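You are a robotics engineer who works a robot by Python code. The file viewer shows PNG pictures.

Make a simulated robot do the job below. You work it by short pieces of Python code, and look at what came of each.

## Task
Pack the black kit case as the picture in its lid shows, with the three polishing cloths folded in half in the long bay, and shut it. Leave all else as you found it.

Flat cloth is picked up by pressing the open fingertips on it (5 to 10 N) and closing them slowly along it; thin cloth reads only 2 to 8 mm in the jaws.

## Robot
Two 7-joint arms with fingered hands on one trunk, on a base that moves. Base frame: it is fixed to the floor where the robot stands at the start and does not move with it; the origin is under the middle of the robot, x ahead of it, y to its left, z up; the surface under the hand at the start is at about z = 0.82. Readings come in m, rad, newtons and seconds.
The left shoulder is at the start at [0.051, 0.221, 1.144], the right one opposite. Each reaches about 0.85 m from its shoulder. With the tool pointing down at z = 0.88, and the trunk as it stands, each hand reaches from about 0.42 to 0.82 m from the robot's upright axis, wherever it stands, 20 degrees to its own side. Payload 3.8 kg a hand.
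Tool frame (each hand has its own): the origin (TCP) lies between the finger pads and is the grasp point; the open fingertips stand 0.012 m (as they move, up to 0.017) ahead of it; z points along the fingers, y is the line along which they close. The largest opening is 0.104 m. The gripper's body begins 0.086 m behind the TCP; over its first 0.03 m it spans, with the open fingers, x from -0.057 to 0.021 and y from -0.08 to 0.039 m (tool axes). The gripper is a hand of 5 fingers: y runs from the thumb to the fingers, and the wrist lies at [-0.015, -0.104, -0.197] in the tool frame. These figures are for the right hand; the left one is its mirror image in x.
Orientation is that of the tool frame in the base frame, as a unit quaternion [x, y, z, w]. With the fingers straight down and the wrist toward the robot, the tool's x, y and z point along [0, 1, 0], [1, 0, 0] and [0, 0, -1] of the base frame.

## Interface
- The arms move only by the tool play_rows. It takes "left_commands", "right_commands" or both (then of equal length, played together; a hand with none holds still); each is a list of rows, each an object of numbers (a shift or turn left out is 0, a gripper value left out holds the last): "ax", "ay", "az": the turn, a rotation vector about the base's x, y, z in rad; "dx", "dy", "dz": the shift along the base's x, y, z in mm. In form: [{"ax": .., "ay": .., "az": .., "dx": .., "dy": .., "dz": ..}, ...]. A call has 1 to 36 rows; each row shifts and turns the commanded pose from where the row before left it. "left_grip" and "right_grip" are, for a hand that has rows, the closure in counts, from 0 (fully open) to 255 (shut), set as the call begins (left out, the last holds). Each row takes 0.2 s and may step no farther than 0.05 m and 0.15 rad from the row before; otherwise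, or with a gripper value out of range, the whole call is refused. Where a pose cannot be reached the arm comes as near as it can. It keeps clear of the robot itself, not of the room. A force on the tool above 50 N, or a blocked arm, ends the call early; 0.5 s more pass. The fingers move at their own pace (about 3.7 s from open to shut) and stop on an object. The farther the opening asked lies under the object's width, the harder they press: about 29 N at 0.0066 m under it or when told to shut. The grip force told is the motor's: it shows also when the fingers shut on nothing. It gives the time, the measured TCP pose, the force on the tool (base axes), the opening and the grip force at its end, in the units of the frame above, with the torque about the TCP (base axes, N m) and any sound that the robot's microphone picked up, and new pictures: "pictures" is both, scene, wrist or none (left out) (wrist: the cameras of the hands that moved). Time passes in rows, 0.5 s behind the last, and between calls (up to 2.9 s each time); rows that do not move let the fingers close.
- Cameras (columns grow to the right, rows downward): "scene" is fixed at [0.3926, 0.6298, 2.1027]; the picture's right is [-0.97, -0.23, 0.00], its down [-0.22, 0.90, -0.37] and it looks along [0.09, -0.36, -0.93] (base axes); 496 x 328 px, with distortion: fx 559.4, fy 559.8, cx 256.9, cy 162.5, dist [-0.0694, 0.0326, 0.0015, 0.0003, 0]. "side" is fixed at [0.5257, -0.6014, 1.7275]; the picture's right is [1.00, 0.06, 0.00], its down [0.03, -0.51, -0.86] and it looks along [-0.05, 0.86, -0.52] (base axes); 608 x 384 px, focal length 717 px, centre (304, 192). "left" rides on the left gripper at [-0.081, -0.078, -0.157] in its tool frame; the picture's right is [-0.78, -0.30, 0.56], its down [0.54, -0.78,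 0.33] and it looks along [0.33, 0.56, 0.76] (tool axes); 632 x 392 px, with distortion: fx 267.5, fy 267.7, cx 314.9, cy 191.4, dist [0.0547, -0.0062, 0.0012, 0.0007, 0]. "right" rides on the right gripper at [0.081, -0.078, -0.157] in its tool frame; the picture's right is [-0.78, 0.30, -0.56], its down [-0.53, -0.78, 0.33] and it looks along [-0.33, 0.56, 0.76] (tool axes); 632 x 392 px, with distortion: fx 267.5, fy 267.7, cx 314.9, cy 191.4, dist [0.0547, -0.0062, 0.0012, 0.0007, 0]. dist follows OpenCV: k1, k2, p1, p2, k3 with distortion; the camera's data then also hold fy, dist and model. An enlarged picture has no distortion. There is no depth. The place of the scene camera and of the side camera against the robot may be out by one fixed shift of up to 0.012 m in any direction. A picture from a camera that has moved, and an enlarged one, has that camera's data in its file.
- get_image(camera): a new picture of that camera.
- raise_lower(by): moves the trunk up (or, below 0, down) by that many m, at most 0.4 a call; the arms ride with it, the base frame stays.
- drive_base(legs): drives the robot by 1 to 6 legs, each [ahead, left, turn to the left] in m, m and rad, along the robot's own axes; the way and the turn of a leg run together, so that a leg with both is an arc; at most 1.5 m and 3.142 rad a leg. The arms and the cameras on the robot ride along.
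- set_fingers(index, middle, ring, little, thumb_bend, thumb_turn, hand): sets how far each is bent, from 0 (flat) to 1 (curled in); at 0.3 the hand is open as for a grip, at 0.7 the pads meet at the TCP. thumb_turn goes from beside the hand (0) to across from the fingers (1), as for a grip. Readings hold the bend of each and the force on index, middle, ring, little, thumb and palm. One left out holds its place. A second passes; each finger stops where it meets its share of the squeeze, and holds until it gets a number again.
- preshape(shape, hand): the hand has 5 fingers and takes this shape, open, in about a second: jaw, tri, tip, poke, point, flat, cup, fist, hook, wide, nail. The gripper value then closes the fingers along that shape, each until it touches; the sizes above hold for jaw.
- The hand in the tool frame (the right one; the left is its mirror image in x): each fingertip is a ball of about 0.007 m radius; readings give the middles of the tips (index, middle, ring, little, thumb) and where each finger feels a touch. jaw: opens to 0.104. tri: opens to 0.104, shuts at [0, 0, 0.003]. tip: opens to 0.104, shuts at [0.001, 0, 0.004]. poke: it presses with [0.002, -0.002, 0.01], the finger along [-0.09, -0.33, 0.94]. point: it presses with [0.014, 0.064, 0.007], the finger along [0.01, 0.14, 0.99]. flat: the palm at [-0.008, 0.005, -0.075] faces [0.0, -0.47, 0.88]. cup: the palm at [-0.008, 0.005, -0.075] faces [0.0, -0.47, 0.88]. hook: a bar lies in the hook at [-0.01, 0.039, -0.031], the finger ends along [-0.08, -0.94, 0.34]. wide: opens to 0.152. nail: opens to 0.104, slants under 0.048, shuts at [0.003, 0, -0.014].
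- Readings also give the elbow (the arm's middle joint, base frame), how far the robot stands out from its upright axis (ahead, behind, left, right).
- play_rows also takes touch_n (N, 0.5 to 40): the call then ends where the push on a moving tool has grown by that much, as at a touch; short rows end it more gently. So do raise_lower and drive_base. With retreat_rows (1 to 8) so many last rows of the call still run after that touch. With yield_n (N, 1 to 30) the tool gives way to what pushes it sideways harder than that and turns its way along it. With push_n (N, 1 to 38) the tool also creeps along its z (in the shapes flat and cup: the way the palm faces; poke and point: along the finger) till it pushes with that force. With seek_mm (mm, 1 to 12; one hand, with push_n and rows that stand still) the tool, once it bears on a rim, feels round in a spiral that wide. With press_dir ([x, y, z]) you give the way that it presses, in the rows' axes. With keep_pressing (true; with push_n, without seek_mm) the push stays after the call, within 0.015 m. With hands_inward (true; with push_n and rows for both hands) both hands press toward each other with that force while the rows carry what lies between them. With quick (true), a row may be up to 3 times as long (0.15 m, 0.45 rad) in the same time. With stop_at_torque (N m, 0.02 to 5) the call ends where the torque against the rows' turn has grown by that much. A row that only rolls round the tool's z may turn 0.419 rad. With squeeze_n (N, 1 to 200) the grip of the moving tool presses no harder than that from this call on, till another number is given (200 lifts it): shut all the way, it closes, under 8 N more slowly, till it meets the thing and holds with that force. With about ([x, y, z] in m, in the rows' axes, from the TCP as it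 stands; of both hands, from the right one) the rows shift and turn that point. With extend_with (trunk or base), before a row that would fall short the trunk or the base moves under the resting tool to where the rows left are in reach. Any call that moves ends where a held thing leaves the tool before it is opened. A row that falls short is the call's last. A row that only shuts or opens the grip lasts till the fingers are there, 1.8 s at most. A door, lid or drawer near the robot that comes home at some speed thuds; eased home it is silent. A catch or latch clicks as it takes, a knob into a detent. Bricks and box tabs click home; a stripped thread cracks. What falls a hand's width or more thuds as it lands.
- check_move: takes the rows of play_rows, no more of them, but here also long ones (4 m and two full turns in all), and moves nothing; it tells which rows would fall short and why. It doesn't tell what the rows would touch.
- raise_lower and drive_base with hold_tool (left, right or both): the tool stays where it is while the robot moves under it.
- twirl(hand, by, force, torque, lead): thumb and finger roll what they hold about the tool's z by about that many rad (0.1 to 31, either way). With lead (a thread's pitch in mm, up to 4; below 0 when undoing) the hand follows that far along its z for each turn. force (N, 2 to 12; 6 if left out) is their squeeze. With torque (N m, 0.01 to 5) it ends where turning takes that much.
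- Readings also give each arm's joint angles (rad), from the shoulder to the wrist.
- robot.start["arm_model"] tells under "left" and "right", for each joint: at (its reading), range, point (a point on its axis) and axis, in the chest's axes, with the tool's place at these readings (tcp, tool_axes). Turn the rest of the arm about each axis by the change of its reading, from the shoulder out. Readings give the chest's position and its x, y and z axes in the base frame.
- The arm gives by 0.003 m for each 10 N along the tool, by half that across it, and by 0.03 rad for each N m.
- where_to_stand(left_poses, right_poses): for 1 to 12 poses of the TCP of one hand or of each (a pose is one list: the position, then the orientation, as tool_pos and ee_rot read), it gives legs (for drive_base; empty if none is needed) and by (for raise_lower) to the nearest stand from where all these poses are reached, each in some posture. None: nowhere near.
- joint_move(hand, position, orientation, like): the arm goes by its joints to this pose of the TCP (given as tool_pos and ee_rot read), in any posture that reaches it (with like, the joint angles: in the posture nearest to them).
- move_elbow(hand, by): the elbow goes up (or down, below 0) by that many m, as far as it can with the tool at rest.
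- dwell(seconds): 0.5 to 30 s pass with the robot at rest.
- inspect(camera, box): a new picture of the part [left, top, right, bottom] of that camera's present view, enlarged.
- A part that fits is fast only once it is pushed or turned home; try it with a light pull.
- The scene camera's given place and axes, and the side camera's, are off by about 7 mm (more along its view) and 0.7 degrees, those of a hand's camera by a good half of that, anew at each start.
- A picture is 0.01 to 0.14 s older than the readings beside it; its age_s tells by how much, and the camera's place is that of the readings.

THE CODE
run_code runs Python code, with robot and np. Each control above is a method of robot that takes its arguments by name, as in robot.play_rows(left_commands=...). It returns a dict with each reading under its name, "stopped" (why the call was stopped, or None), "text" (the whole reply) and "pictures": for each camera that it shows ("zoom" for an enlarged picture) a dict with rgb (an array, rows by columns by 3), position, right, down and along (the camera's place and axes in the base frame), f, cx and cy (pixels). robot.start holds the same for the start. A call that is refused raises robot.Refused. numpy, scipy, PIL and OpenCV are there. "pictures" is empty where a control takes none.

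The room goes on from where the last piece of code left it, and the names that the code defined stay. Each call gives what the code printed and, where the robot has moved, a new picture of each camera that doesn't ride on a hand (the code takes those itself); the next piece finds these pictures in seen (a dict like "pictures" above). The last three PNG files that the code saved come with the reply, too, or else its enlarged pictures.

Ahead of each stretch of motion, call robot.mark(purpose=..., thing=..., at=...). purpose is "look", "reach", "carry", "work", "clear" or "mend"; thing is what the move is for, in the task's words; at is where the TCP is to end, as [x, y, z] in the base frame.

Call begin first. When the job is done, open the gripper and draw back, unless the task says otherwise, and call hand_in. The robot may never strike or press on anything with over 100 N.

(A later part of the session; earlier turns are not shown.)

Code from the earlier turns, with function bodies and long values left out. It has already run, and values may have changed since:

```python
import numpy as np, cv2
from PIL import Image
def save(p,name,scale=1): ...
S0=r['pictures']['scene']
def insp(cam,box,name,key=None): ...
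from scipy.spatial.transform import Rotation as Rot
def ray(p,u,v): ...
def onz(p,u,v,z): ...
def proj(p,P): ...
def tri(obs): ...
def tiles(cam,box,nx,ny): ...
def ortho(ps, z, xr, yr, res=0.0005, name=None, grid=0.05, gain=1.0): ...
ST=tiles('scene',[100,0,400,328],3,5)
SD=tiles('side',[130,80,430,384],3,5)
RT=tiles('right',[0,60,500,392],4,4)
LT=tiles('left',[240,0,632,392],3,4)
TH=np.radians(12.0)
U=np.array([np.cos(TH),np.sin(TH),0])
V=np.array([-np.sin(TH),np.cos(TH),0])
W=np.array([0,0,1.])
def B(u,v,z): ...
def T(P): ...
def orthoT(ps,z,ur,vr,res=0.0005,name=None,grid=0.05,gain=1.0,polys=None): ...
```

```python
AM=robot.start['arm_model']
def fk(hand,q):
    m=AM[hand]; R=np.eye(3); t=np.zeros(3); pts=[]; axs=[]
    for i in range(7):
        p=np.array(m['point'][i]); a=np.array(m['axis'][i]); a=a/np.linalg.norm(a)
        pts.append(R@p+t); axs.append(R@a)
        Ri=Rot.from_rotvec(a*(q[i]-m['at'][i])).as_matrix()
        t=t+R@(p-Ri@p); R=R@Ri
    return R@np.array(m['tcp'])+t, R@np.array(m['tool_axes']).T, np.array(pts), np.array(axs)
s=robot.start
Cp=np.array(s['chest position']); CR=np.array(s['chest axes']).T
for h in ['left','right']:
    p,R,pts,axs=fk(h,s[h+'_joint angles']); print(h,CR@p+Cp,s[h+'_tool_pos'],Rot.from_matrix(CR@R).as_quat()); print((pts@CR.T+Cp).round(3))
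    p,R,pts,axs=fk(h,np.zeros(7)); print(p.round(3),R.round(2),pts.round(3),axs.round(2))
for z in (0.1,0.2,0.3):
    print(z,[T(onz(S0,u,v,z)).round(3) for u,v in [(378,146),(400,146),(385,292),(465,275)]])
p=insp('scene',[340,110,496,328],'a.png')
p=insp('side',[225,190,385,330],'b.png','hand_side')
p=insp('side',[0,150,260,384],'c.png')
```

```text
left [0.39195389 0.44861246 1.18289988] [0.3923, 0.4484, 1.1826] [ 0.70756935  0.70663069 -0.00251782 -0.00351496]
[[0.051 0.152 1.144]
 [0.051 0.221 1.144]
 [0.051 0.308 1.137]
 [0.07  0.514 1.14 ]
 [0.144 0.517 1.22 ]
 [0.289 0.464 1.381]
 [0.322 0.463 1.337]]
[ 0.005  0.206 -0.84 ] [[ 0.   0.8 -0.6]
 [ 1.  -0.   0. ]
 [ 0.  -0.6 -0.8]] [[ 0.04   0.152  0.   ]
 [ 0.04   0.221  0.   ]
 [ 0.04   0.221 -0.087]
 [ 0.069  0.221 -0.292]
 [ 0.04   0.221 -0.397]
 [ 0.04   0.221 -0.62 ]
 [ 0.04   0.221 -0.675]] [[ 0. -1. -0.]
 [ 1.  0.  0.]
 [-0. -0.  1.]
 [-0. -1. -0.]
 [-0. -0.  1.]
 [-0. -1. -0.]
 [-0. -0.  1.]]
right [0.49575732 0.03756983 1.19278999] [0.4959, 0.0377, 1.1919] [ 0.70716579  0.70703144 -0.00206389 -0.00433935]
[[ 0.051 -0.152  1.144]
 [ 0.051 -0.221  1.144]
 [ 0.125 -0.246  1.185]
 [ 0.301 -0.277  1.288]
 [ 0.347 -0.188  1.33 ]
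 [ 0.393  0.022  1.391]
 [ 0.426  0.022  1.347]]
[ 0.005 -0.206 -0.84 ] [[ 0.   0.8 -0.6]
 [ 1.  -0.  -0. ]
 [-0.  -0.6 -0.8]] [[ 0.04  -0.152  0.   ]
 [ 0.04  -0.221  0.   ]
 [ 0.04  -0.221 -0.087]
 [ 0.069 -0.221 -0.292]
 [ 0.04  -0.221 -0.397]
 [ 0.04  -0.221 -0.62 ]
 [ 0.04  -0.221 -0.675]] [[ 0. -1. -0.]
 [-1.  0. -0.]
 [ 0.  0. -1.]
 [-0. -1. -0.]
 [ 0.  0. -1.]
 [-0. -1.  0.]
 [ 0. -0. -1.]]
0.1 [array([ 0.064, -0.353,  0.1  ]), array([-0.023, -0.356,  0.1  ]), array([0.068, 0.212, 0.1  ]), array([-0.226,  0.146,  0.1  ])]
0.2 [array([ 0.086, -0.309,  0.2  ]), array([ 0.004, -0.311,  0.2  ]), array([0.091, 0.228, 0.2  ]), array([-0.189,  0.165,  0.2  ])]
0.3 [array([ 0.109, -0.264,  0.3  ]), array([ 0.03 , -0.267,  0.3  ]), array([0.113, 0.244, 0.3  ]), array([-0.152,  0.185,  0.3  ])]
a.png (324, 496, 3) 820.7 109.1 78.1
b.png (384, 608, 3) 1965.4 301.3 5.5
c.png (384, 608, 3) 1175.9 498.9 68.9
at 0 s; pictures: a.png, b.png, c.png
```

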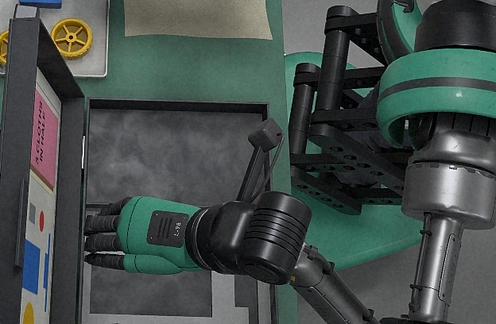

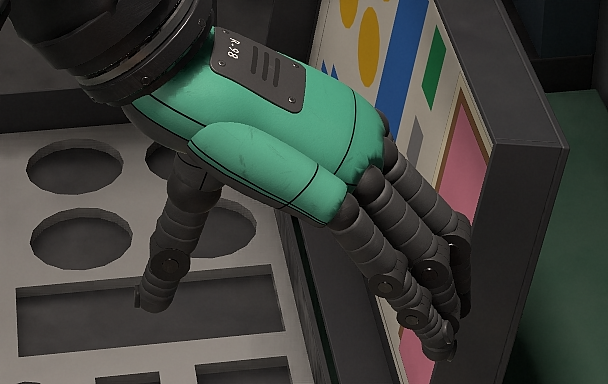

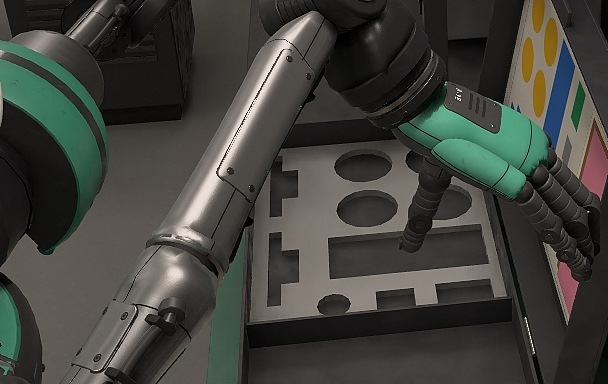

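```python
def Rtool(phi,tilt_y=0,tilt_x=0):
    # phi: direction of tool y in bench frame (deg); tilts about the tool's own axes (deg)
    a=TH+np.radians(phi); y=np.array([np.cos(a),np.sin(a),0]); z=np.array([0,0,-1.]); x=np.cross(y,z)
    return np.stack([x,y,z],1)@Rot.from_euler('y',tilt_y,degrees=True).as_matrix()@Rot.from_euler('x',tilt_x,degrees=True).as_matrix()
def quat(R): return Rot.from_matrix(R).as_quat()
def pose(P,R): return [float(a) for a in list(P)+list(quat(R))]
parts=dict(A=(0.591,-0.040),Bw=(0.682,-0.020),C=(0.670,-0.335),D=(0.575,-0.326),plate=(0.645,-0.192),green=(0.569,-0.222),motor=(0.670,-0.082),red=(0.769,0.0),br1=(0.752,-0.094),br2=(0.750,-0.284))
pock=dict(W1=(0.5085,0.4635),W2=(0.415,0.4635),W3=(0.5085,0.557),W4=(0.415,0.557),plate=(0.457,0.374),green=(0.515,0.2915),motor=(0.4366,0.292),red=(0.3675,0.292),p1=(0.3115,0.366),p2=(0.3115,0.52))
def wts(hand,lst):
    r=robot.where_to_stand(**{hand+'_poses':[pose(B(*p,z),Rtool(*ph)) for p,z,ph in lst]}); return r['text'] if isinstance(r,dict) and 'text' in r else r
print(wts('left',[(parts['br2'],0.84,(0,)),(parts['red'],0.84,(0,)),(parts['C'],0.84,(0,)),(pock['W3'],0.85,(60,)),(pock['p2'],0.85,(90,)),(pock['plate'],0.85,(90,))]))
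print(wts('right',[(parts['br2'],0.84,(0,)),(parts['red'],0.84,(0,)),(parts['C'],0.84,(0,)),(pock['W3'],0.85,(60,)),(pock['p2'],0.85,(90,)),(pock['plate'],0.85,(90,))]))
for k in ['br2','br1','red','C']:
    print(k,wts('right',[(parts[k],0.84,(0,))]))
    print(k,wts('left',[(parts[k],0.84,(0,))]))
def cur(hand,r=None):
    r=r or LAST
    return np.array(r[hand+'_tool_pos']),Rot.from_quat(r[hand+'_ee_rot']).as_matrix()
LAST=robot.start
def row(dp,dr): return dict(dx=float(dp[0]*1000),dy=float(dp[1]*1000),dz=float(dp[2]*1000),ax=float(dr[0]),ay=float(dr[1]),az=float(dr[2]))
P,R=cur('right')
for k in ['br2','red']:
    r=robot.check_move(right_commands=[row(B(*parts[k],0.84)-P,Rot.from_matrix(Rtool(0)@R.T).as_rotvec())]); print(r)
```

```text
legs: [[0.15, -0.075, 0.0]]
by: -0.1
legs: [[0.0, 0.075, 0.0], [0.0, 0.0, 1.047]]
by: -0.1
br2 legs: [[0.15, -0.075, 0.0]]
by: -0.1
br2 legs: [[0.15, -0.225, 0.0]]
by: -0.1
br1 legs: [[0.075, 0.0, 0.0], [0.0, 0.0, 0.262]]
by: -0.1
br1 legs: [[0.075, -0.075, 0.0]]
by: -0.1
red legs: [[0.075, 0.075, 0.0], [0.0, 0.0, 0.262]]
by: -0.1
red legs: [[0.075, 0.0, 0.0]]
by: -0.1
C legs: [[0.075, 0.0, 0.0]]
by: -0.1
C legs: [[0.15, -0.15, 0.0]]
by: -0.1
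{'stopped': None, 'text': 'right hand would fall short: row 1 (row 1: joint 7 at its end (1 is at the shoulder); short by 0.047 m and 0.017 rad; the last pose is in reach with the trunk moved by -0.2 m; with extend_with the robot looks for a place from which the rows are in reach)\nright fingertips at the last pose, as now bent (base frame): [[0.848, -0.104, 0.837], [0.853, -0.121, 0.836], [0.856, -0.137, 0.84], [0.857, -0.152, 0.859], [0.735, -0.134, 0.838]]', 'right hand would fall short': 'row 1 (row 1: joint 7 at its end (1 is at the shoulder); short by 0.047 m and 0.017 rad; the last pose is in reach with the trunk moved by -0.2 m; with extend_with the robot looks for a place from which the rows are in reach)', 'right fingertips at the last pose, as now bent (base frame)': [[0.848, -0.104, 0.837], [0.853, -0.121, 0.836], [0.856, -0.137, 0.84], [0.857, -0.152, 0.859], [0.735, -0.134, 0.838]], 'pictures': {}}
{'stopped': None, 'text': 'right hand would fall short: row 1 (row 1: joint 2 at its end (1 is at the shoulder); short by 0.114 m and 0.052 rad; no clear posture reaches the last pose from here; it does with the base 0.1 m ahead and 0.0 to the left and the trunk moved by -0.15; with extend_with the robot looks for a place from which the rows are in reach)\nright fingertips at the last pose, as now bent (base frame): [[0.808, 0.178, 0.837], [0.812, 0.161, 0.836], [0.816, 0.145, 0.84], [0.817, 0.13, 0.859], [0.694, 0.148, 0.838]]', 'right hand would fall short': 'row 1 (row 1: joint 2 at its end (1 is at the shoulder); short by 0.114 m and 0.052 rad; no clear posture reaches the last pose from here; it does with the base 0.1 m ahead and 0.0 to the left and the trunk moved by -0.15; with extend_with the robot looks for a place from which the rows are in reach)', 'right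 fingertips at the last pose, as now bent (base frame)': [[0.808, 0.178, 0.837], [0.812, 0.161, 0.836], [0.816, 0.145, 0.84], [0.817, 0.13, 0.859], [0.694, 0.148, 0.838]], 'pictures': {}}
at 0 s; pictures: scene, side
```

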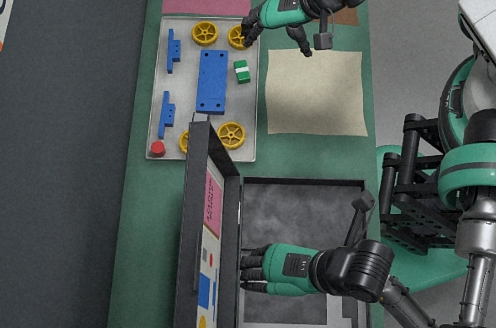

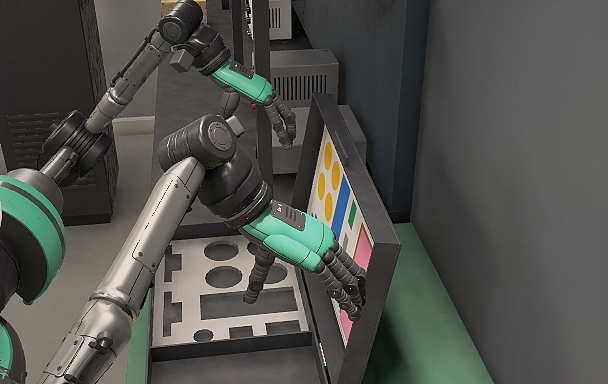

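```python
import re,time
def chk(hand,Pt,Rt):
    P,R=cur(hand)
    r=robot.check_move(**{hand+'_commands':[row(Pt-P,Rot.from_matrix(Rt@R.T).as_rotvec())]})
    return r['text'].split('\n')[0]
t0=time.time()
for z in (0.84,):
  for x in np.arange(0.72,0.96,0.015):
    t=chk('right',np.array([x,-0.206,z]),Rtool(-12))
    print(round(x,3),z,t[:230].replace('right hand would fall short: row 1',''))
print(time.time()-t0)
```

```text
0.72 0.84 every row is in reach
0.735 0.84 every row is in reach
0.75 0.84 every row is in reach
0.765 0.84 every row is in reach
0.78 0.84  (row 1: the arm is stretched; short by 0.015 m and 0.0 rad; the last pose is in reach with the trunk moved by -0.15 m; with extend_with the robot looks for a place from which the rows are in reac
0.795 0.84  (row 1: joint 7 at its end (1 is at the shoulder); short by 0.036 m and 0.0 rad; the last pose is in reach with the trunk moved by -0.05 m; with extend_with the robot looks for a place from which
0.81 0.84  (row 1: the arm is stretched; short by 0.059 m and 0.0 rad; the last pose is in reach with the trunk moved by -0.1 m; with extend_with the robot looks for a place from which the rows are in reach
0.825 0.84  (row 1: the arm is stretched; short by 0.081 m and 0.0 rad; the last pose is in reach with the trunk moved by -0.15 m; with extend_with the robot looks for a place from which the rows are in reac
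0.84 0.84  (row 1: the arm is stretched; short by 0.103 m and 0.0 rad; the last pose is in reach with the trunk moved by -0.15 m; with extend_with the robot looks for a place from which the rows are in reac
0.855 0.84  (row 1: the arm is stretched; short by 0.124 m and 0.0 rad; the last pose is in reach with the trunk moved by -0.2 m; with extend_with the robot looks for a place from which the rows are in reach
0.87 0.84  (row 1: the arm is stretched; short by 0.143 m and 0.0 rad; no clear posture reaches the last pose from here; it does with the base 0.1 m ahead and 0.0 to the left and the trunk moved by -0.15; w
0.885 0.84  (row 1: the arm is stretched; short by 0.164 m and 0.0 rad; no clear posture reaches the last pose from here; it does with the base 0.1 m ahead and 0.0 to the left and the trunk moved by -0.15; w
0.9 0.84  (row 1: the arm is stretched; short by 0.184 m and 0.0 rad; no clear posture reaches the last pose from here; it does with the base 0.2 m ahead and 0.0 to the left; with extend_with the robot loo
0.915 0.84  (row 1: the arm is stretched; short by 0.203 m and 0.0 rad; no clear posture reaches the last pose from here; it does with the base 0.2 m ahead and 0.0 to the left; with extend_with the robot loo
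0.93 0.84  (row 1: the arm is stretched; short by 0.222 m and 0.0 rad; no clear posture reaches the last pose from here; it does with the base 0.2 m ahead and 0.0 to the left and the trunk moved by -0.15; w
0.945 0.84  (row 1: the arm is stretched; short by 0.242 m and 0.0 rad; no clear posture reaches the last pose from here; it does with the base 0.2 m ahead and 0.0 to the left and the trunk moved by -0.15; w
5.072590589523315
at 0 s; pictures: scene, side
```

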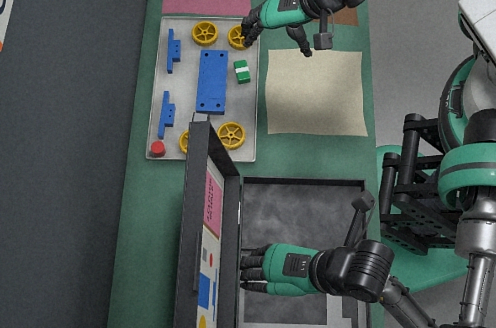

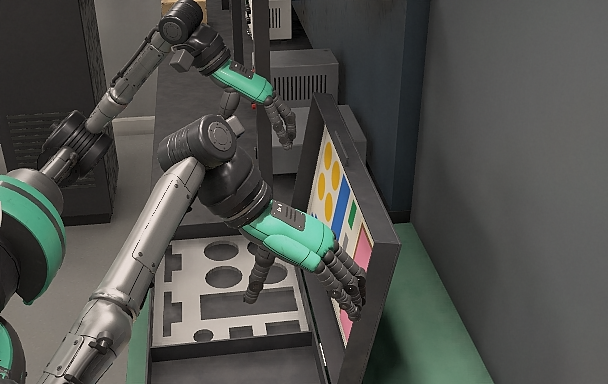

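```python
from scipy.optimize import least_squares
def fk_fast(hand):
    _,_,pts,axs=fk(hand,np.zeros(7)); p0,R0_,_,_=fk(hand,np.zeros(7)); return pts,axs,p0,R0_
FK0={h:fk_fast(h) for h in ['left','right']}
def rod(a,t):
    K=np.array([[0,-a[2],a[1]],[a[2],0,-a[0]],[-a[1],a[0],0]]); return np.eye(3)+np.sin(t)*K+(1-np.cos(t))*K@K
def fk2(hand,q):
    pts,axs,p0,R00=FK0[hand]; R=np.eye(3); t=np.zeros(3); P=np.zeros((7,3)); A=np.zeros((7,3))
    for i in range(7):
        P[i]=R@pts[i]+t; A[i]=R@axs[i]; Ri=rod(axs[i],q[i]); t=t+R@(pts[i]-Ri@pts[i]); R=R@Ri
    return R@p0+t,R@R00,P,A
def ik(hand,p,R,q0,it=60,lim=0.05):
    rg=np.array(AM[hand]['range']); lo=rg[:,0]+lim; hi=rg[:,1]-lim; lo[3]=0.25; q=np.clip(np.array(q0,float),lo,hi)
    for k in range(it):
        pp,RR,P,A=fk2(hand,q); e=np.r_[p-pp,0.3*Rot.from_matrix(R@RR.T).as_rotvec()]
        if np.linalg.norm(e)<5e-4: break
        J=np.vstack([np.cross(A,pp-P).T,0.3*A.T]); w=np.ones(7)
        for _ in range(3):
            Jw=J*w; dq=w*(Jw.T@np.linalg.solve(Jw@Jw.T+1e-4*np.eye(6),e))
            bad=((q<=lo+1e-6)&(dq<0))|((q>=hi-1e-6)&(dq>0))
            if not bad.any(): break
            w[bad]=0
        m=np.abs(dq).max()
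        if m>0.4: dq*=0.4/m
        q=np.clip(q+dq,lo,hi)
    return q,np.linalg.norm(e),P
def chest(bu,bv,hd,by):
    a=TH+np.radians(hd); Rz=Rot.from_euler('z',a).as_matrix(); pitch=0.144-1.1*by
    Rc=Rz@Rot.from_euler('y',pitch).as_matrix(); return B(bu,bv,0)+Rz@np.array([0.012-0.42*by,0,1.1496+by]),Rc
def seeds(hand):
    return [[0.6,0.9,-1.0,1.5,0,0,0],[2.2,0.3,-1.43,1.54,-1.7,1.66,-1.9],[1.0,0.6,-1.0,1.2,-1.2,1.2,-1.2],[1.0,0.6,-1.0,1.2,1.2,-1.2,1.2],[0.1,1.48,0.87,1.88,1.56,-1.76,0.25],[1.0,0.6,1.0,1.2,1.2,-1.2,1.2]]
for q in ([0.6,0.9,1.0,1.5,0,0,0],[0.6,0.9,-1.0,1.5,0,0,0]):
    for h in ['left','right']: print(h,q,fk2(h,q)[2][[3,5]].round(2))
def sw_ik(hand,st,Pt,Rt):
    c,Rc=chest(*st); p=Rc.T@(Pt-c); R=Rc.T@Rt; out=[]
    for s0 in seeds(hand):
        q,e,P=ik(hand,p,R,s0)
        if e<2e-3: out.append((q,T(Rc@P[3]+c),T(Rc@P[5]+c)))
    return out
PL=[('br1',parts['br1'],0.84,(-90,-12)),('br2',parts['br2'],0.84,(-90,-12)),('red',parts['red'],0.845,(20,0)),('C',parts['C'],0.84,(0,0)),('D',parts['D'],0.84,(0,0)),('plate',parts['plate'],0.84,(0,0)),('W3',pock['W3'],0.845,(90,15)),('W4',pock['W4'],0.845,(60,0)),('p1',pock['p1'],0.845,(90,-12)),('p2',pock['p2'],0.845,(90,-12)),('pl',pock['plate'],0.845,(90,0)),('redp',pock['red'],0.845,(45,0)),('mot',pock['motor'],0.845,(0,0))]
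for n,p,z,a in PL: print(n,T(B(*p,z)+Rtool(*a)@np.array([-0.015,-0.104,-0.197])).round(3))
```

```text
left [0.6, 0.9, 1.0, 1.5, 0, 0, 0] [[ 0.14  0.47 -0.12]
 [ 0.19  0.68  0.12]]
right [0.6, 0.9, 1.0, 1.5, 0, 0, 0] [[ 0.14 -0.47 -0.12]
 [ 0.19 -0.68  0.12]]
left [0.6, 0.9, -1.0, 1.5, 0, 0, 0] [[ 0.17  0.43 -0.16]
 [ 0.45  0.31 -0.26]]
right [0.6, 0.9, -1.0, 1.5, 0, 0, 0] [[ 0.17 -0.43 -0.16]
 [ 0.45 -0.31 -0.26]]
br1 [0.778 0.01  1.036]
br2 [ 0.776 -0.18   1.036]
red [ 0.676 -0.05   1.042]
C [ 0.566 -0.35   1.037]
D [ 0.471 -0.341  1.037]
plate [ 0.541 -0.207  1.037]
W3 [0.574 0.453 1.031]
W4 [0.376 0.459 1.042]
p1 [0.285 0.262 1.041]
p2 [0.285 0.416 1.041]
pl [0.472 0.27  1.042]
redp [0.305 0.208 1.042]
mot [0.333 0.277 1.042]
at 0 s; pictures: none, as the robot has not moved
```

```python
PL=[('br1',parts['br1'],0.84,(-90,12)),('br2',parts['br2'],0.84,(-90,12)),('red',parts['red'],0.845,(20,0)),('C',parts['C'],0.84,(0,0)),('D',parts['D'],0.84,(0,0)),('plate',parts['plate'],0.84,(0,0)),('W3',pock['W3'],0.845,(90,-15)),('W4',pock['W4'],0.845,(60,0)),('p1',pock['p1'],0.845,(90,12)),('p2',pock['p2'],0.845,(90,12)),('pl',pock['plate'],0.845,(90,0)),('redp',pock['red'],0.845,(45,0)),('mot',pock['motor'],0.845,(0,0))]
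def seeds(hand):
    return [[1.2,0.6,-1.0,1.2,-1.5,1.2,-1.5],[2.2,0.3,-1.43,1.54,-1.7,1.66,-1.9],[1.2,0.6,-1.0,1.2,1.5,-1.2,1.5]]
t0=time.time()
for hd in (12,25,40,55):
  for bu in (0.0,0.06):
    for bv in (0.05,0.15,0.25):
        st=(bu,bv,hd,-0.1); c,Rc=chest(*st); sh=T(Rc@np.array([0.04,-0.221,0])+c)
        bad=[];ds=[]
        for n,p,z,a in PL:
            w=T(B(*p,z)+Rtool(*a)@np.array([-0.015,-0.104,-0.197])); ds.append(np.linalg.norm(w-sh))
            if ds[-1]>0.615 or not sw_ik('right',st,B(*p,z),Rtool(*a)): bad.append(n)
        print(st,sh.round(2),round(min(ds),2),round(max(ds),2),bad)
print(time.time()-t0)
```

```text
(0.0, 0.05, 12, -0.1) [ 0.14 -0.15  1.04] 0.39 0.69 ['W3', 'W4', 'p2']
(0.0, 0.15, 12, -0.1) [ 0.14 -0.05  1.04] 0.31 0.6 ['W3']
(0.0, 0.25, 12, -0.1) [0.14 0.05 1.04] 0.23 0.6 ['redp']
(0.06, 0.05, 12, -0.1) [ 0.2  -0.15  1.04] 0.34 0.66 ['W3', 'W4', 'p2']
(0.06, 0.15, 12, -0.1) [ 0.2  -0.05  1.04] 0.28 0.57 []
(0.06, 0.25, 12, -0.1) [0.2  0.05 1.04] 0.19 0.55 ['redp']
(0.0, 0.05, 25, -0.1) [ 0.18 -0.11  1.04] 0.34 0.64 ['W3', 'W4']
(0.0, 0.15, 25, -0.1) [ 0.18 -0.01  1.04] 0.25 0.55 ['redp']
(0.0, 0.25, 25, -0.1) [0.18 0.09 1.04] 0.17 0.59 ['p1', 'redp', 'mot']
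(0.06, 0.05, 25, -0.1) [ 0.24 -0.11  1.04] 0.32 0.61 ['W3', 'W4']
(0.06, 0.15, 25, -0.1) [ 0.24 -0.01  1.04] 0.23 0.52 ['redp']
(0.06, 0.25, 25, -0.1) [0.24 0.09 1.04] 0.14 0.55 ['p1', 'redp', 'mot']
(0.0, 0.05, 40, -0.1) [ 0.21 -0.06  1.04] 0.28 0.57 ['D']
(0.0, 0.15, 40, -0.1) [0.21 0.04 1.04] 0.19 0.53 ['D', 'redp']
(0.0, 0.25, 40, -0.1) [0.21 0.14 1.04] 0.11 0.6 ['p1', 'redp', 'mot']
(0.06, 0.05, 40, -0.1) [ 0.27 -0.06  1.04] 0.27 0.55 ['D']
(0.06, 0.15, 40, -0.1) [0.27 0.04 1.04] 0.17 0.49 ['plate', 'p1', 'redp', 'mot']
(0.06, 0.25, 40, -0.1) [0.27 0.14 1.04] 0.07 0.57 ['plate', 'p1', 'pl', 'redp', 'mot']
(0.0, 0.05, 55, -0.1) [ 0.23 -0.    1.04] 0.22 0.51 ['C', 'plate', 'redp']
(0.0, 0.15, 55, -0.1) [0.23 0.1  1.04] 0.13 0.56 ['plate', 'p1', 'redp', 'mot']
(0.0, 0.25, 55, -0.1) [0.23 0.2  1.04] 0.07 0.64 ['C', 'plate', 'p1', 'p2', 'pl', 'redp', 'mot']
(0.06, 0.05, 55, -0.1) [ 0.29 -0.    1.04] 0.21 0.49 ['C', 'plate', 'redp']
(0.06, 0.15, 55, -0.1) [0.29 0.1  1.04] 0.11 0.53 ['C', 'p1', 'pl', 'redp', 'mot']
(0.06, 0.25, 55, -0.1) [0.29 0.2  1.04] 0.01 0.61 ['p1', 'p2', 'pl', 'redp', 'mot']
5.994732618331909
at 0 s; pictures: none, as the robot has not moved
```

```python
def show(r,hands=('left','right')):
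    global LAST
    if 'right_tool_pos' in r: LAST=r
    print('t',r.get('time'),'stopped',r.get('stopped'),'base',r.get('robot x, y, heading'))
    for h in hands:
        P,R=cur(h,r); y=T(R[:,1]); z=T(R[:,2])
        print(h,'uvz',T(P).round(4),'phi %.1f'%np.degrees(np.arctan2(y[1],y[0])),'zax',z.round(2),'F',r[h+'_contact_force'],'w',r[h+'_gripper_width'],'gf',r[h+'_grip_force'],'elb',T(r[h+'_elbow']).round(2),'q',np.round(r[h+'_joint angles'],2),'ff',r[h+'_finger forces'])
    known=set(robot.start.keys())
    ex={k:v for k,v in r.items() if k not in known}
    if ex: print('extra',ex)
def leg_to(bu,bv,hd):
    x,y,h=LAST['robot x, y, heading']; P=B(bu,bv,0); dth=TH+np.radians(hd)-h
    d=np.array([[np.cos(h),np.sin(h)],[-np.sin(h),np.cos(h)]])@(P[:2]-[x,y])
    if abs(dth)>1e-4:
        Vm=np.array([[np.sin(dth),-(1-np.cos(dth))],[1-np.cos(dth),np.sin(dth)]])/dth; d=np.linalg.solve(Vm,d)
    return [float(d[0]),float(d[1]),float(dth)]
robot.mark(purpose='reach',thing='kit parts on the tray',at=[float(a) for a in B(*parts['A'],0.84)])
lg=leg_to(0.0,0.10,28); print(lg)
r=robot.drive_base(legs=[lg]); show(r); print(r['text'])
```

```text
[0.016938978759921695, 0.10082447514626794, 0.7001317007977319]
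t 2.4 stopped None base [-0.0189, 0.0986, 0.7]
left uvz [0.1367 0.6786 1.1832] phi 27.9 zax [-0.01 -0.   -1.  ] F [0.2, -0.1, 0.1] w 0.1036 gf 0.2 elb [-0.18  0.59  1.14] q [ 0.09  1.48  0.87  1.88  1.56 -1.76  0.25] ff [0.0, 0.0, 0.1, 0.0, 0.0, 0.0]
right uvz [0.422  0.3654 1.192 ] phi 28.1 zax [-0.01 -0.   -1.  ] F [0.5, 0.2, 0.9] w 0.1036 gf 0.0 elb [ 0.4  -0.    1.29] q [ 2.22  0.29 -1.43  1.54 -1.7   1.67 -1.9 ] ff [0.0, 0.0, 0.0, 0.0, 0.0, 0.0]
time: 2.4
left_tool_pos: [-0.0074, 0.6922, 1.1832]
left_ee_rot: [0.423, 0.906, -0.003, -0.001]
left_contact_force: [0.2, -0.1, 0.1]
left_ft_torque: [0.0, 0.04, 0.0]
left_gripper_width: 0.1036
left_grip_force: 0.2
left_shape: jaw
left_bend: [0.3, 0.3, 0.3, 0.3, 0.3, 0.97]
left_finger forces: [0.0, 0.0, 0.1, 0.0, 0.0, 0.0]
left_fingertips: [[-0.0054, 0.0585, 0.0024], [0.0104, 0.0587, 0.0041], [0.0278, 0.0597, -0.0003], [0.0433, 0.0566, -0.0195], [0.0002, -0.0593, 0.0022]]
left_joint angles: [0.094, 1.484, 0.873, 1.881, 1.564, -1.765, 0.248]
left_elbow: [-0.2969, 0.5362, 1.1398]
right_tool_pos: [0.3368, 0.4452, 1.192]
right_ee_rot: [0.422, 0.907, -0.004, -0.003]
right_contact_force: [0.5, 0.2, 0.9]
right_ft_torque: [-0.09, 0.1, 0.02]
right_gripper_width: 0.1036
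right_grip_force: 0.0
right_shape: jaw
right_bend: [0.3, 0.3, 0.3, 0.3, 0.3, 0.97]
right_finger forces: [0.0, 0.0, 0.0, 0.0, 0.0, 0.0]
right_fingertips: [[0.0054, 0.0578, 0.0024], [-0.0109, 0.0586, 0.0046], [-0.0279, 0.0595, 0.0005], [-0.0427, 0.0568, -0.0186], [-0.0001, -0.0595, 0.0026]]
right_joint angles: [2.224, 0.291, -1.433, 1.543, -1.696, 1.667, -1.904]
right_elbow: [0.3897, 0.08, 1.2879]
trunk travel left (down, up): [-0.223, 0.234]
robot x, y, heading: [-0.0189, 0.0986, 0.7]
stands out: [0.57, 0.36, 0.57, 0.34]
chest position: [-0.0089, 0.1045, 1.1499]
chest axes: [[0.7563, 0.6382, -0.1438], [-0.6448, 0.7643, 0.0009], [0.1105, 0.092, 0.9896]]
at 2 s; pictures: scene, side
```

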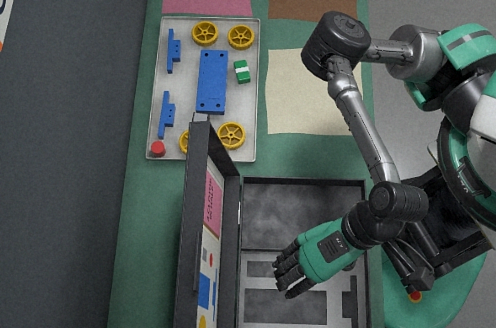

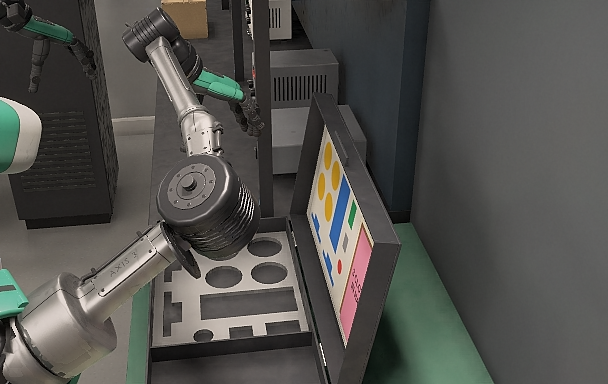

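```python
R1=robot.get_image(camera='right')['pictures']['right']; save(R1,'r.png',2)
RT1=tiles('right',[0,0,632,392],5,5)
ST1=tiles('scene',[100,0,400,328],3,5)
SD1=tiles('side',[130,80,430,384],3,5)
st1=LAST
r=robot.raise_lower(by=-0.1); show(r); print(r['chest position'],r['chest axes'],r['trunk travel left (down, up)'])
R2=robot.get_image(camera='right')['pictures']['right']
RT2=tiles('right',[0,0,632,392],5,5); st2=LAST
_=orthoT(RT1,0.834,(0.22,0.66),(0.0,0.68),0.0005,'o.png',gain=1.5)
_=orthoT(RT2,0.834,(0.22,0.66),(0.0,0.68),0.0005,'o2.png',gain=1.5)
```

```text
t 4.2 stopped None base [-0.019, 0.0988, 0.7]
left uvz [0.1357 0.6798 1.0848] phi 28.2 zax [-0.  0. -1.] F [-0.1, 0.3, 0.0] w 0.1036 gf 0.1 elb [-0.13  0.61  1.  ] q [ 0.6   1.38  0.7   1.93  1.52 -1.97  0.26] ff [0.1, 0.1, 0.1, 0.0, 0.0, 0.0]
right uvz [0.4205 0.3664 1.0944] phi 28.1 zax [-0.  0. -1.] F [0.2, 0.1, 0.2] w 0.1036 gf 0.0 elb [0.44 0.02 1.17] q [ 2.33  0.3  -1.3   1.64 -1.72  1.8  -1.84] ff [0.0, 0.0, 0.0, 0.1, 0.1, 0.0]
[0.0217, 0.1321, 1.0402] [[0.7324, 0.6179, -0.286], [-0.6448, 0.7643, -0.0001], [0.2186, 0.1845, 0.9582]] [-0.123, 0.334]
at 4 s; pictures: scene, side, r.png, o.png, o2.png
```

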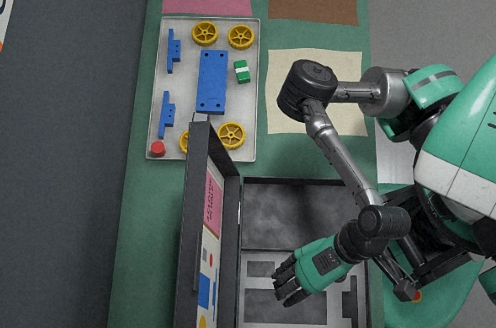

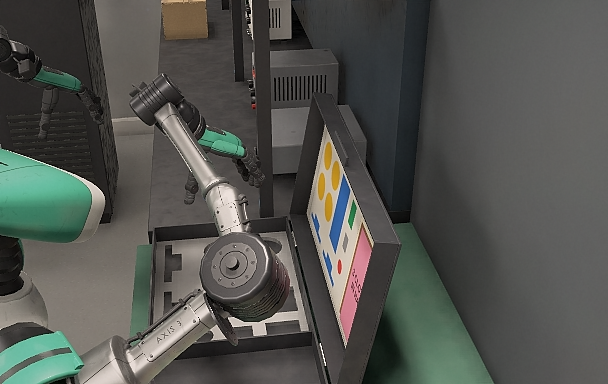

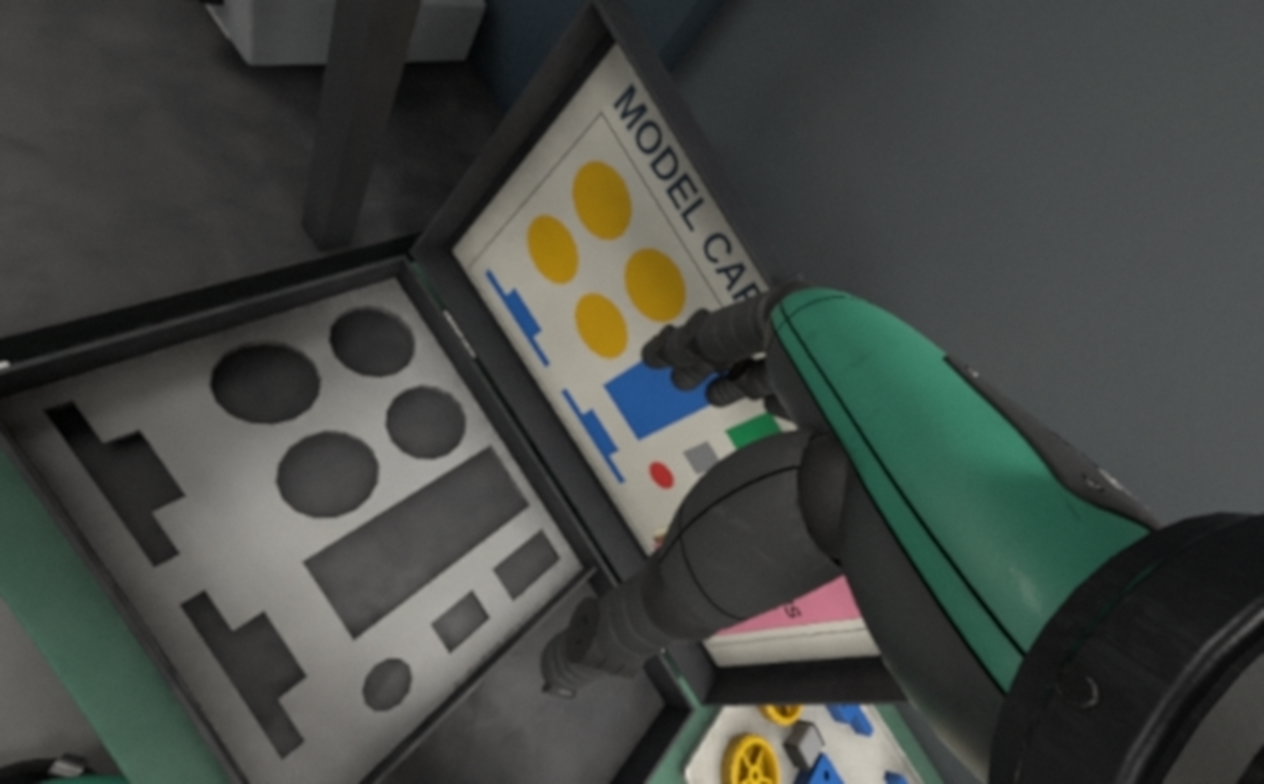

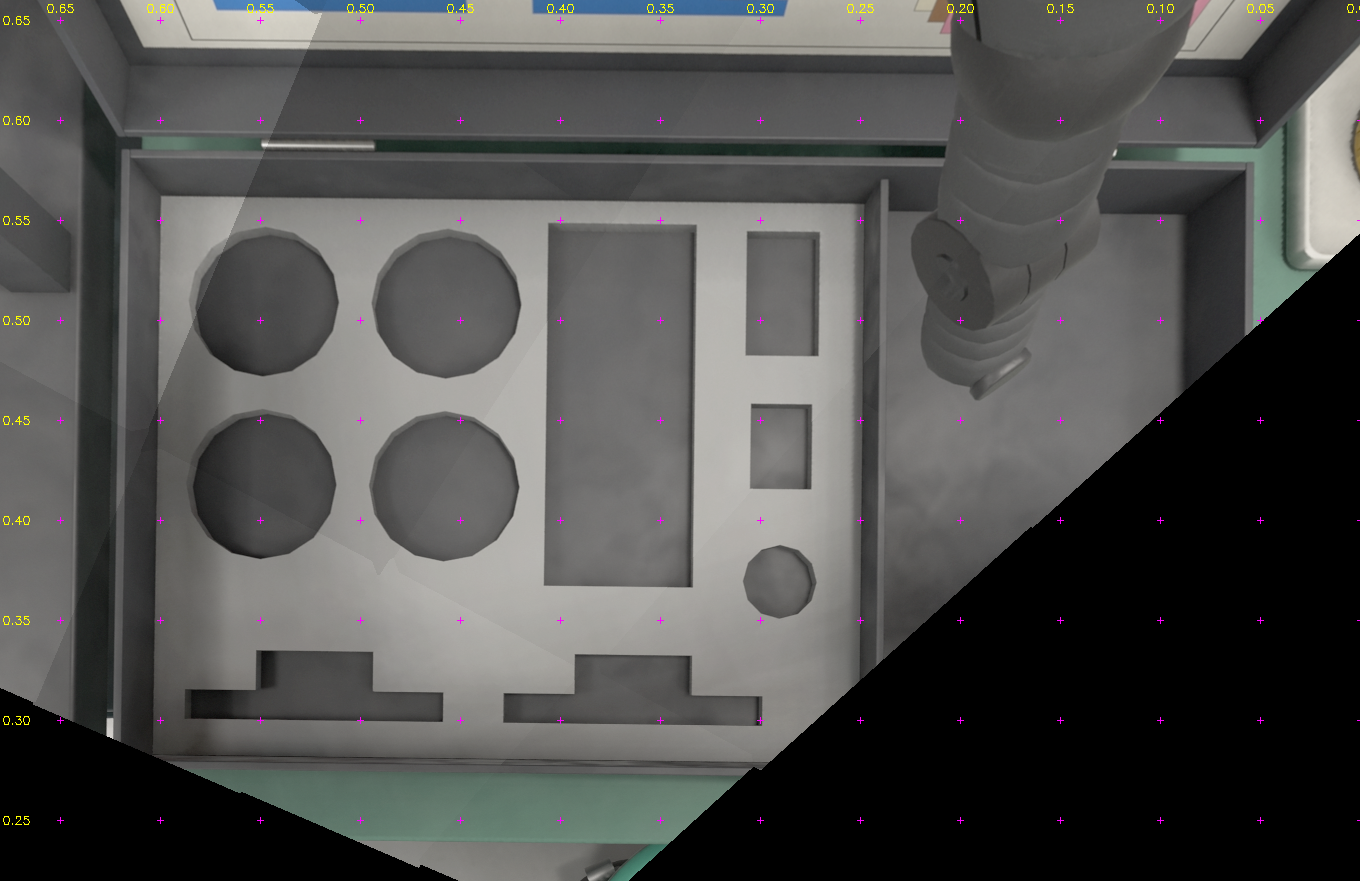

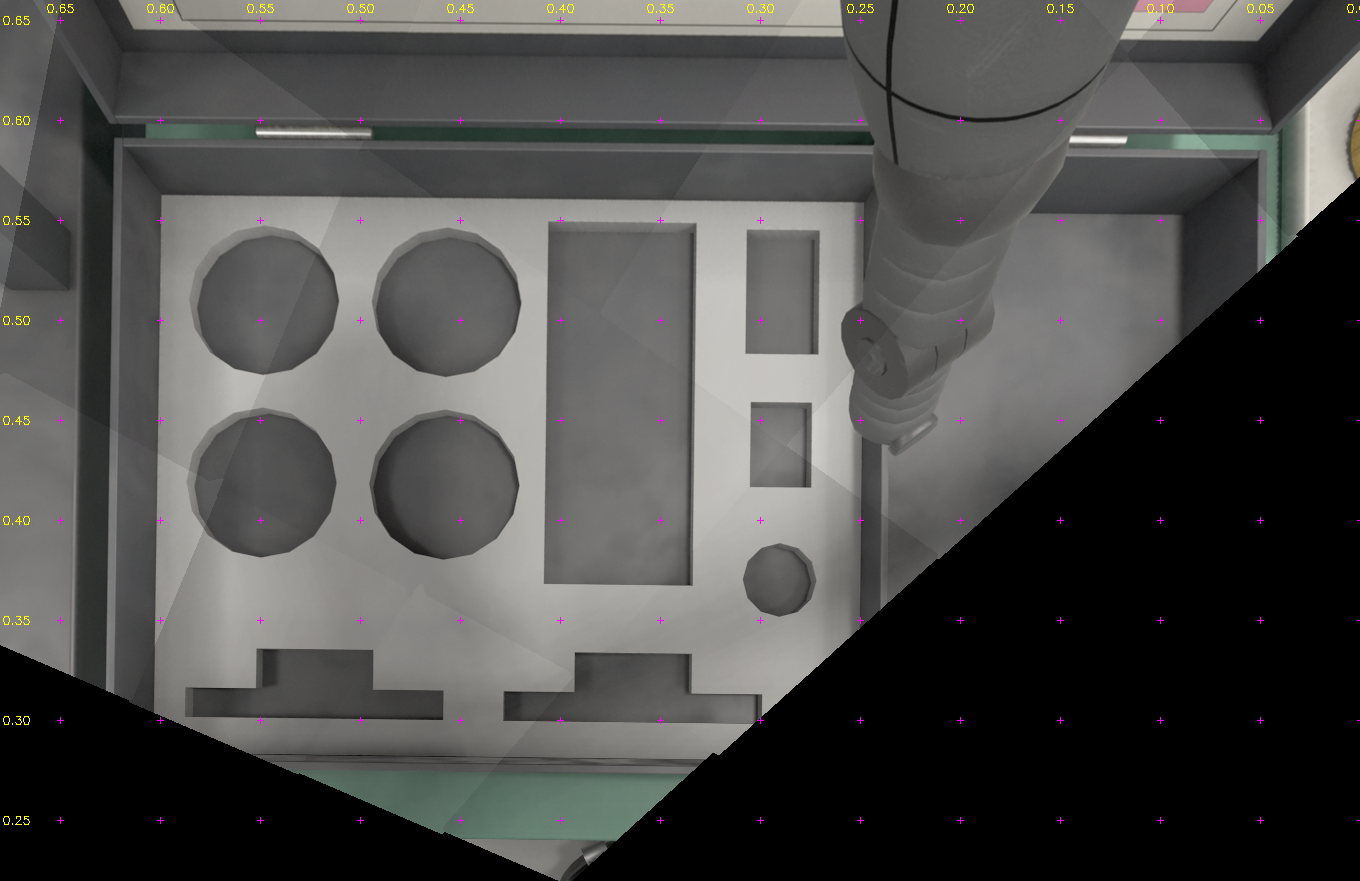

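```python
from scipy.ndimage import map_coordinates, gaussian_filter1d
MB=np.stack([U,V,W],1)   # bench -> base
def rot2(a): a=np.radians(a); return np.array([[np.cos(a),-np.sin(a)],[np.sin(a),np.cos(a)]])
def poly_samples(poly,step=0.002,margin=0.002):
    poly=np.asarray(poly,float); x,y=poly[:,0],poly[:,1]
    if np.sum(x*np.roll(y,-1)-y*np.roll(x,-1))<0: poly=poly[::-1]
    P=[];N=[]
    for a,b in zip(poly,np.roll(poly,-1,0)):
        L=np.linalg.norm(b-a); d=(b-a)/L; n=np.array([d[1],-d[0]]); m=min(margin,L*0.3)
        k=max(1,int((L-2*m)/step))
        for s_ in (np.arange(k)+0.5)/k: P.append(a+d*(m+s_*(L-2*m))); N.append(n)
    return np.array(P),np.array(N)
def rect(a,b): return np.array([[a/2,b/2],[-a/2,b/2],[-a/2,-b/2],[a/2,-b/2]])
def ngon(D,n,ph=0): t=np.radians(ph)+np.arange(n)*2*np.pi/n; return D/2*np.stack([np.cos(t),np.sin(t)],1)
def tee(L,t,bw,H):  # origin: middle of the bar's back; bump toward +x
    return np.array([[0,-L/2],[t,-L/2],[t,-bw/2],[H,-bw/2],[H,bw/2],[t,bw/2],[t,L/2],[0,L/2]])
def profiles(pics,P3,N3,rng,step=0.0001):
    s_=np.arange(-rng,rng+1e-9,step); Q=(P3[:,None,:]+s_[None,:,None]*N3[:,None,:])@MB.T
    out=np.full(Q.shape,np.nan); best=np.full(len(P3),-1e9)
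    for p in pics:
        uv,zz=proj(p,Q); h,w=p['rgb'].shape[:2]
        m=np.minimum(np.minimum(uv[...,0],w-1-uv[...,0]),np.minimum(uv[...,1],h-1-uv[...,1])).min(1)
        sc=np.where((m>1)&(zz.min(1)>0.02),round(np.log2(p['f']))*1000+m,-1e9); k=sc>best
        if k.any():
            for c in range(3): out[k,:,c]=map_coordinates(p['rgb'][...,c].astype(float),[uv[k,:,1],uv[k,:,0]],order=1)
            best[k]=sc[k]
    return s_,out
def edge_off(pics,P3,N3,rng,fn,thr,sig=3):
    s_,pr=profiles(pics,P3,N3,rng+0.0008); ok=~np.isnan(pr[:,0,0]); pr=np.nan_to_num(pr)
    g=gaussian_filter1d(fn(pr),sig,axis=1,order=1)*10   # per mm
    gi=np.where(np.abs(s_)[None]<=rng,g,-1e9); k=gi.argmax(1); i=np.arange(len(k))
    a,b,c=g[i,k-1],g[i,k],g[i,k+1]; d=np.clip(0.5*(a-c)/(a-2*b+c-1e-9),-1,1)
    ok&=(b>thr)&(b>=a)&(b>=c)
    return s_[k]+d*0.0001,ok,b
f_gray=lambda pr: np.log(pr.mean(-1)+8)
def fit_shape(pics,shape,x0,free,fn=f_gray,thr=0.05,rngs=(0.002,0.001,0.0007),mask=None,verbose=True,step=0.002):
    # shape(x)-> list of polygons in bench coordinates, z
    x=np.array(x0,float); free=np.array(free)
    for rng in rngs:
        polys,z=shape(x); SS=[poly_samples(p,step) for p in polys]
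        P=np.vstack([a for a,b in SS]);N=np.vstack([b for a,b in SS])
        P3=np.c_[P,np.full(len(P),z)];N3=np.c_[N,np.zeros(len(P))]
        off,ok,b=edge_off(pics,P3,N3,rng,fn,thr)
        if mask is not None: ok&=mask(P3,N3)
        E=(P3+off[:,None]*N3)[ok]; pid=np.concatenate([[i]*len(a) for i,(a,_) in enumerate(SS)])[ok]
        cam=T(pics[0]['position'])
        def res(y):
            xx=x.copy(); xx[free]=y; pl,zz=shape(xx)
            Q=(cam+(E-cam)*((zz-cam[2])/(z-cam[2])))[:,:2]; r=np.zeros(len(Q))
            for i,p in enumerate(pl):
                k=pid==i
                if k.any(): r[k]=sdist(p,Q[k])
            return r*1000
        sol=least_squares(res,x[free],loss='cauchy',f_scale=0.2,x_scale=np.where(np.abs(x[free])>-1,0.001,1),diff_step=None); x[free]=sol.x
    rr=np.abs(sol.fun)
    if verbose: print('n',len(rr),'/',len(P),'med %.2f inl %.2f'%(np.median(rr),(rr<0.4).mean()),np.round(x,4))
    return x
def sdist(poly,Q):
    poly=np.asarray(poly); a=poly; b=np.roll(poly,-1,0); d=b-a; L2=(d*d).sum(1)
    sg=np.sign(np.sum(a[:,0]*b[:,1]-a[:,1]*b[:,0]))
    w=Q[:,None,:]-a[None]; t=np.clip((w*d).sum(-1)/L2,0,1); dist=np.linalg.norm(w-t[...,None]*d,axis=-1); k=dist.argmin(1); i=np.arange(len(Q))
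    cr=(d[k,1]*w[i,k,0]-d[k,0]*w[i,k,1])*sg
    return dist[i,k]*np.sign(cr)
def place(poly,u,v,yaw): return np.asarray(poly)@rot2(yaw).T+[u,v]
def px(i,j,u1=0.66,v1=0.68,res=0.0005): return u1-j*res,v1-i*res
init={'plate':px(621,404)+(-0.55,0.1805,0.074),'green':px(782.5,292)+(-0.55,0.0615,0.0365),'motor':px(781,445)+(-0.55,0.0425,0.0305)}
FIT={}
for nm,pics in (('1',RT1),('2',RT2)):
    for k,x0 in init.items():
        print(nm,k,end=' '); FIT[nm,k]=fit_shape(pics,lambda x:([place(rect(x[3],x[4]),*x[:3])],0.834),x0,[0,1,2,3,4])
    for k,c in (('W3',(264.5,300)),('W1',(446.5,302)),('W4',(261.5,482)),('W2',(444.5,484))):
        print(nm,k,end=' '); FIT[nm,k]=fit_shape(pics,lambda x:([place(ngon(x[3],16),*x[:3])],0.834),px(*c)+(-0.55,0.075),[0,1,3])
    print(nm,'red',end=' '); FIT[nm,'red']=fit_shape(pics,lambda x:([place(ngon(x[3],12),*x[:3])],0.834),px(779.5,580)+(-0.55,0.0365),[0,1,3])
    for k,c in (('p2',(314,718)),('p1',(633,722))):
        print(nm,k,end=' '); FIT[nm,k]=fit_shape(pics,lambda x:([place(tee(*x[3:]),*x[:3])],0.834),px(*c)+(-0.55,0.129,0.0145,0.0585,0.0345),[0,1,2,3,4,5,6])
```

```text
1 plate n 246 / 246 med 0.03 inl 1.00 [ 0.4577  0.3701 -0.6745  0.1813  0.074 ]
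1 green n 90 / 90 med 0.02 inl 1.00 [ 0.5134  0.2889 -0.6579  0.062   0.0363]
1 motor n 64 / 64 med 0.02 inl 1.00 [ 0.4369  0.2897 -0.5974  0.0423  0.0305]
1 W3 n 77 / 80 med 0.06 inl 0.99 [ 0.5095  0.5483 -0.55    0.0748]
1 W1 n 79 / 80 med 0.02 inl 1.00 [ 0.5084  0.457  -0.55    0.0747]
1 W4 n 80 / 80 med 0.04 inl 0.97 [ 0.4182  0.5496 -0.55    0.0749]
1 W2 n 80 / 80 med 0.03 inl 1.00 [ 0.4171  0.4581 -0.55    0.075 ]
1 red n 24 / 24 med 0.01 inl 1.00 [ 0.3693  0.2904 -0.55    0.0367]
1 p2 n 143 / 143 med 0.03 inl 1.00 [ 0.3002  0.5234 -0.7355  0.1291  0.0146  0.0584  0.0345]
1 p1 n 143 / 143 med 0.02 inl 1.00 [ 0.2981  0.3639 -0.7104  0.1292  0.0147  0.0585  0.0346]
2 plate n 245 / 246 med 0.02 inl 1.00 [ 0.4585  0.3701 -0.6712  0.1812  0.0741]
2 green n 90 / 90 med 0.01 inl 1.00 [ 0.5142  0.289  -0.6328  0.062   0.0363]
2 motor n 64 / 64 med 0.02 inl 1.00 [ 0.4378  0.2898 -0.594   0.0424  0.0305]
2 W3 n 80 / 80 med 0.04 inl 1.00 [ 0.5102  0.5482 -0.55    0.0748]
2 W1 n 80 / 80 med 0.03 inl 1.00 [ 0.5091  0.4569 -0.55    0.0747]
2 W4 n 76 / 80 med 0.03 inl 1.00 [ 0.419   0.5495 -0.55    0.075 ]
2 W2 n 80 / 80 med 0.03 inl 1.00 [ 0.418   0.4581 -0.55    0.075 ]
2 red n 24 / 24 med 0.01 inl 1.00 [ 0.3703  0.2904 -0.55    0.0368]
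2 p2 n 143 / 143 med 0.02 inl 1.00 [ 0.3011  0.5232 -0.6812  0.129   0.0146  0.0584  0.0345]
2 p1 n 140 / 143 med 0.03 inl 1.00 [ 0.2991  0.3639 -0.6977  0.129   0.0148  0.0585  0.0346]
at 4 s; pictures: none, as the robot has not moved
```

```python
ZF=0.834
def layout_polys(L):
    (pu,pv,pa,pb, sv,gu,ga,gb,mu,ma,mb,ru,rD, wu,wv,wpu,wpv,wD, bu,b1,b2,bL,bt,bw,bH)=L
    d={'plate':place(rect(pa,pb),pu,pv,0),'green':place(rect(ga,gb),gu,sv,0),'motor':place(rect(ma,mb),mu,sv,0),'red':place(ngon(rD,12),ru,sv,0),
       'W2':place(ngon(wD,16),wu,wv,0),'W1':place(ngon(wD,16),wu+wpu,wv,0),'W4':place(ngon(wD,16),wu,wv+wpv,0),'W3':place(ngon(wD,16),wu+wpu,wv+wpv,0),
       'p1':place(tee(bL,bt,bw,bH),bu,b1,0),'p2':place(tee(bL,bt,bw,bH),bu,b2,0)}
    return d
def tocase(u,v): return rot2(0.68)@(np.array([u,v])-[0.458,0.370])+[0.458,0.370]
g=lambda k: tocase(*FIT['2',k][:2])
L0=np.array([0.458,0.370,0.1812,0.074, g('motor')[1],g('green')[0],0.062,0.0363,g('motor')[0],0.0424,0.0305,g('red')[0],0.0367, *g('W2'),0.0913,0.0913,0.0749, g('p1')[0],g('p1')[1],g('p2')[1],0.129,0.0146,0.0584,0.0345])
# a correction c=(rx,ry,rz,tx,ty,tz) moves the camera rigidly (bench axes) about the point CP
CP=np.array([0.458,0.370,ZF])
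def corr_pics(pics,c):
    Rb=MB@Rot.from_rotvec(c[:3]).as_matrix()@MB.T; o=MB@CP; out=[]
    for p in pics:
        q=dict(p); q['position']=Rb@(p['position']-o)+o+MB@c[3:6]
        for k in ('right','down','along'): q[k]=Rb@p[k]
        out.append(q)
    return out
def lay_edges(pics,c,polys,rng,thr=0.05,mask=None):
    pc=corr_pics(pics,c); SS=[poly_samples(p,0.002) for p in polys]
    P=np.vstack([a for a,b in SS]);N=np.vstack([b for a,b in SS]); P3=np.c_[P,np.full(len(P),ZF)];N3=np.c_[N,np.zeros(len(P))]
    off,ok,b=edge_off(pc,P3,N3,rng,f_gray,thr); pid=np.concatenate([[i]*len(a) for i,(a,_) in enumerate(SS)])
    if mask is not None: ok&=mask(pc,P3,N3)
    E=(P3+off[:,None]*N3)[ok]; Ri=Rot.from_rotvec(c[:3]).as_matrix().T
    return (E-CP-c[3:6])@Ri.T+CP, T(pics[0]['position']), pid[ok]
def lay_res(ed,c,polys):
    E,cam,pid=ed; Rm=Rot.from_rotvec(c[:3]).as_matrix(); E=(E-CP)@Rm.T+CP+c[3:6]; cam=Rm@(cam-CP)+CP+c[3:6]
    Q=(cam+(E-cam)*((ZF-cam[2])/(E[:,2]-cam[2]))[:,None])[:,:2]; r=np.zeros(len(Q))
    for i,p in enumerate(polys):
        k=pid==i
        if k.any(): r[k]=sdist(p,Q[k])
    return r*1000
c1=np.array([0,0,np.radians(0.68),0.0003,0,0]);c2=np.array([0,0,np.radians(0.68),-0.0005,0,0]); L=L0.copy()
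for rng in (0.001,0.0006):
    pl=list(layout_polys(L).values()); e1=lay_edges(RT1,c1,pl,rng); e2=lay_edges(RT2,c2,pl,rng)
    def res(y):
        pl=list(layout_polys(np.r_[L0[:2],y[12:]]).values())
        return np.r_[lay_res(e1,y[:6],pl),lay_res(e2,y[6:12],pl),(y[5]-y[11])*3000]
    sol=least_squares(res,np.r_[c1,c2,L[2:]],loss='cauchy',f_scale=0.2,x_scale=0.001); c1,c2=sol.x[:6],sol.x[6:12]; L=np.r_[L0[:2],sol.x[12:]]
print(np.median(np.abs(sol.fun)),np.degrees(c1[:3]).round(2),c1[3:].round(4),np.degrees(c2[:3]).round(2),c2[3:].round(4)); print(L.round(4))
LAY=layout_polys(L)
```

```text
0.031682531923649115 [ 0.08 -0.42  0.71] [-0.0001  0.      0.0013] [ 0.1  -0.35  0.7 ] [-0.0011  0.      0.0013]
[0.458  0.37   0.1822 0.0743 0.2892 0.5149 0.0624 0.0364 0.438  0.0425
 0.0306 0.3703 0.0368 0.4161 0.4578 0.0917 0.0917 0.0752 0.2981 0.362
 0.5215 0.1292 0.0147 0.0585 0.0346]
at 4 s; pictures: none, as the robot has not moved
```

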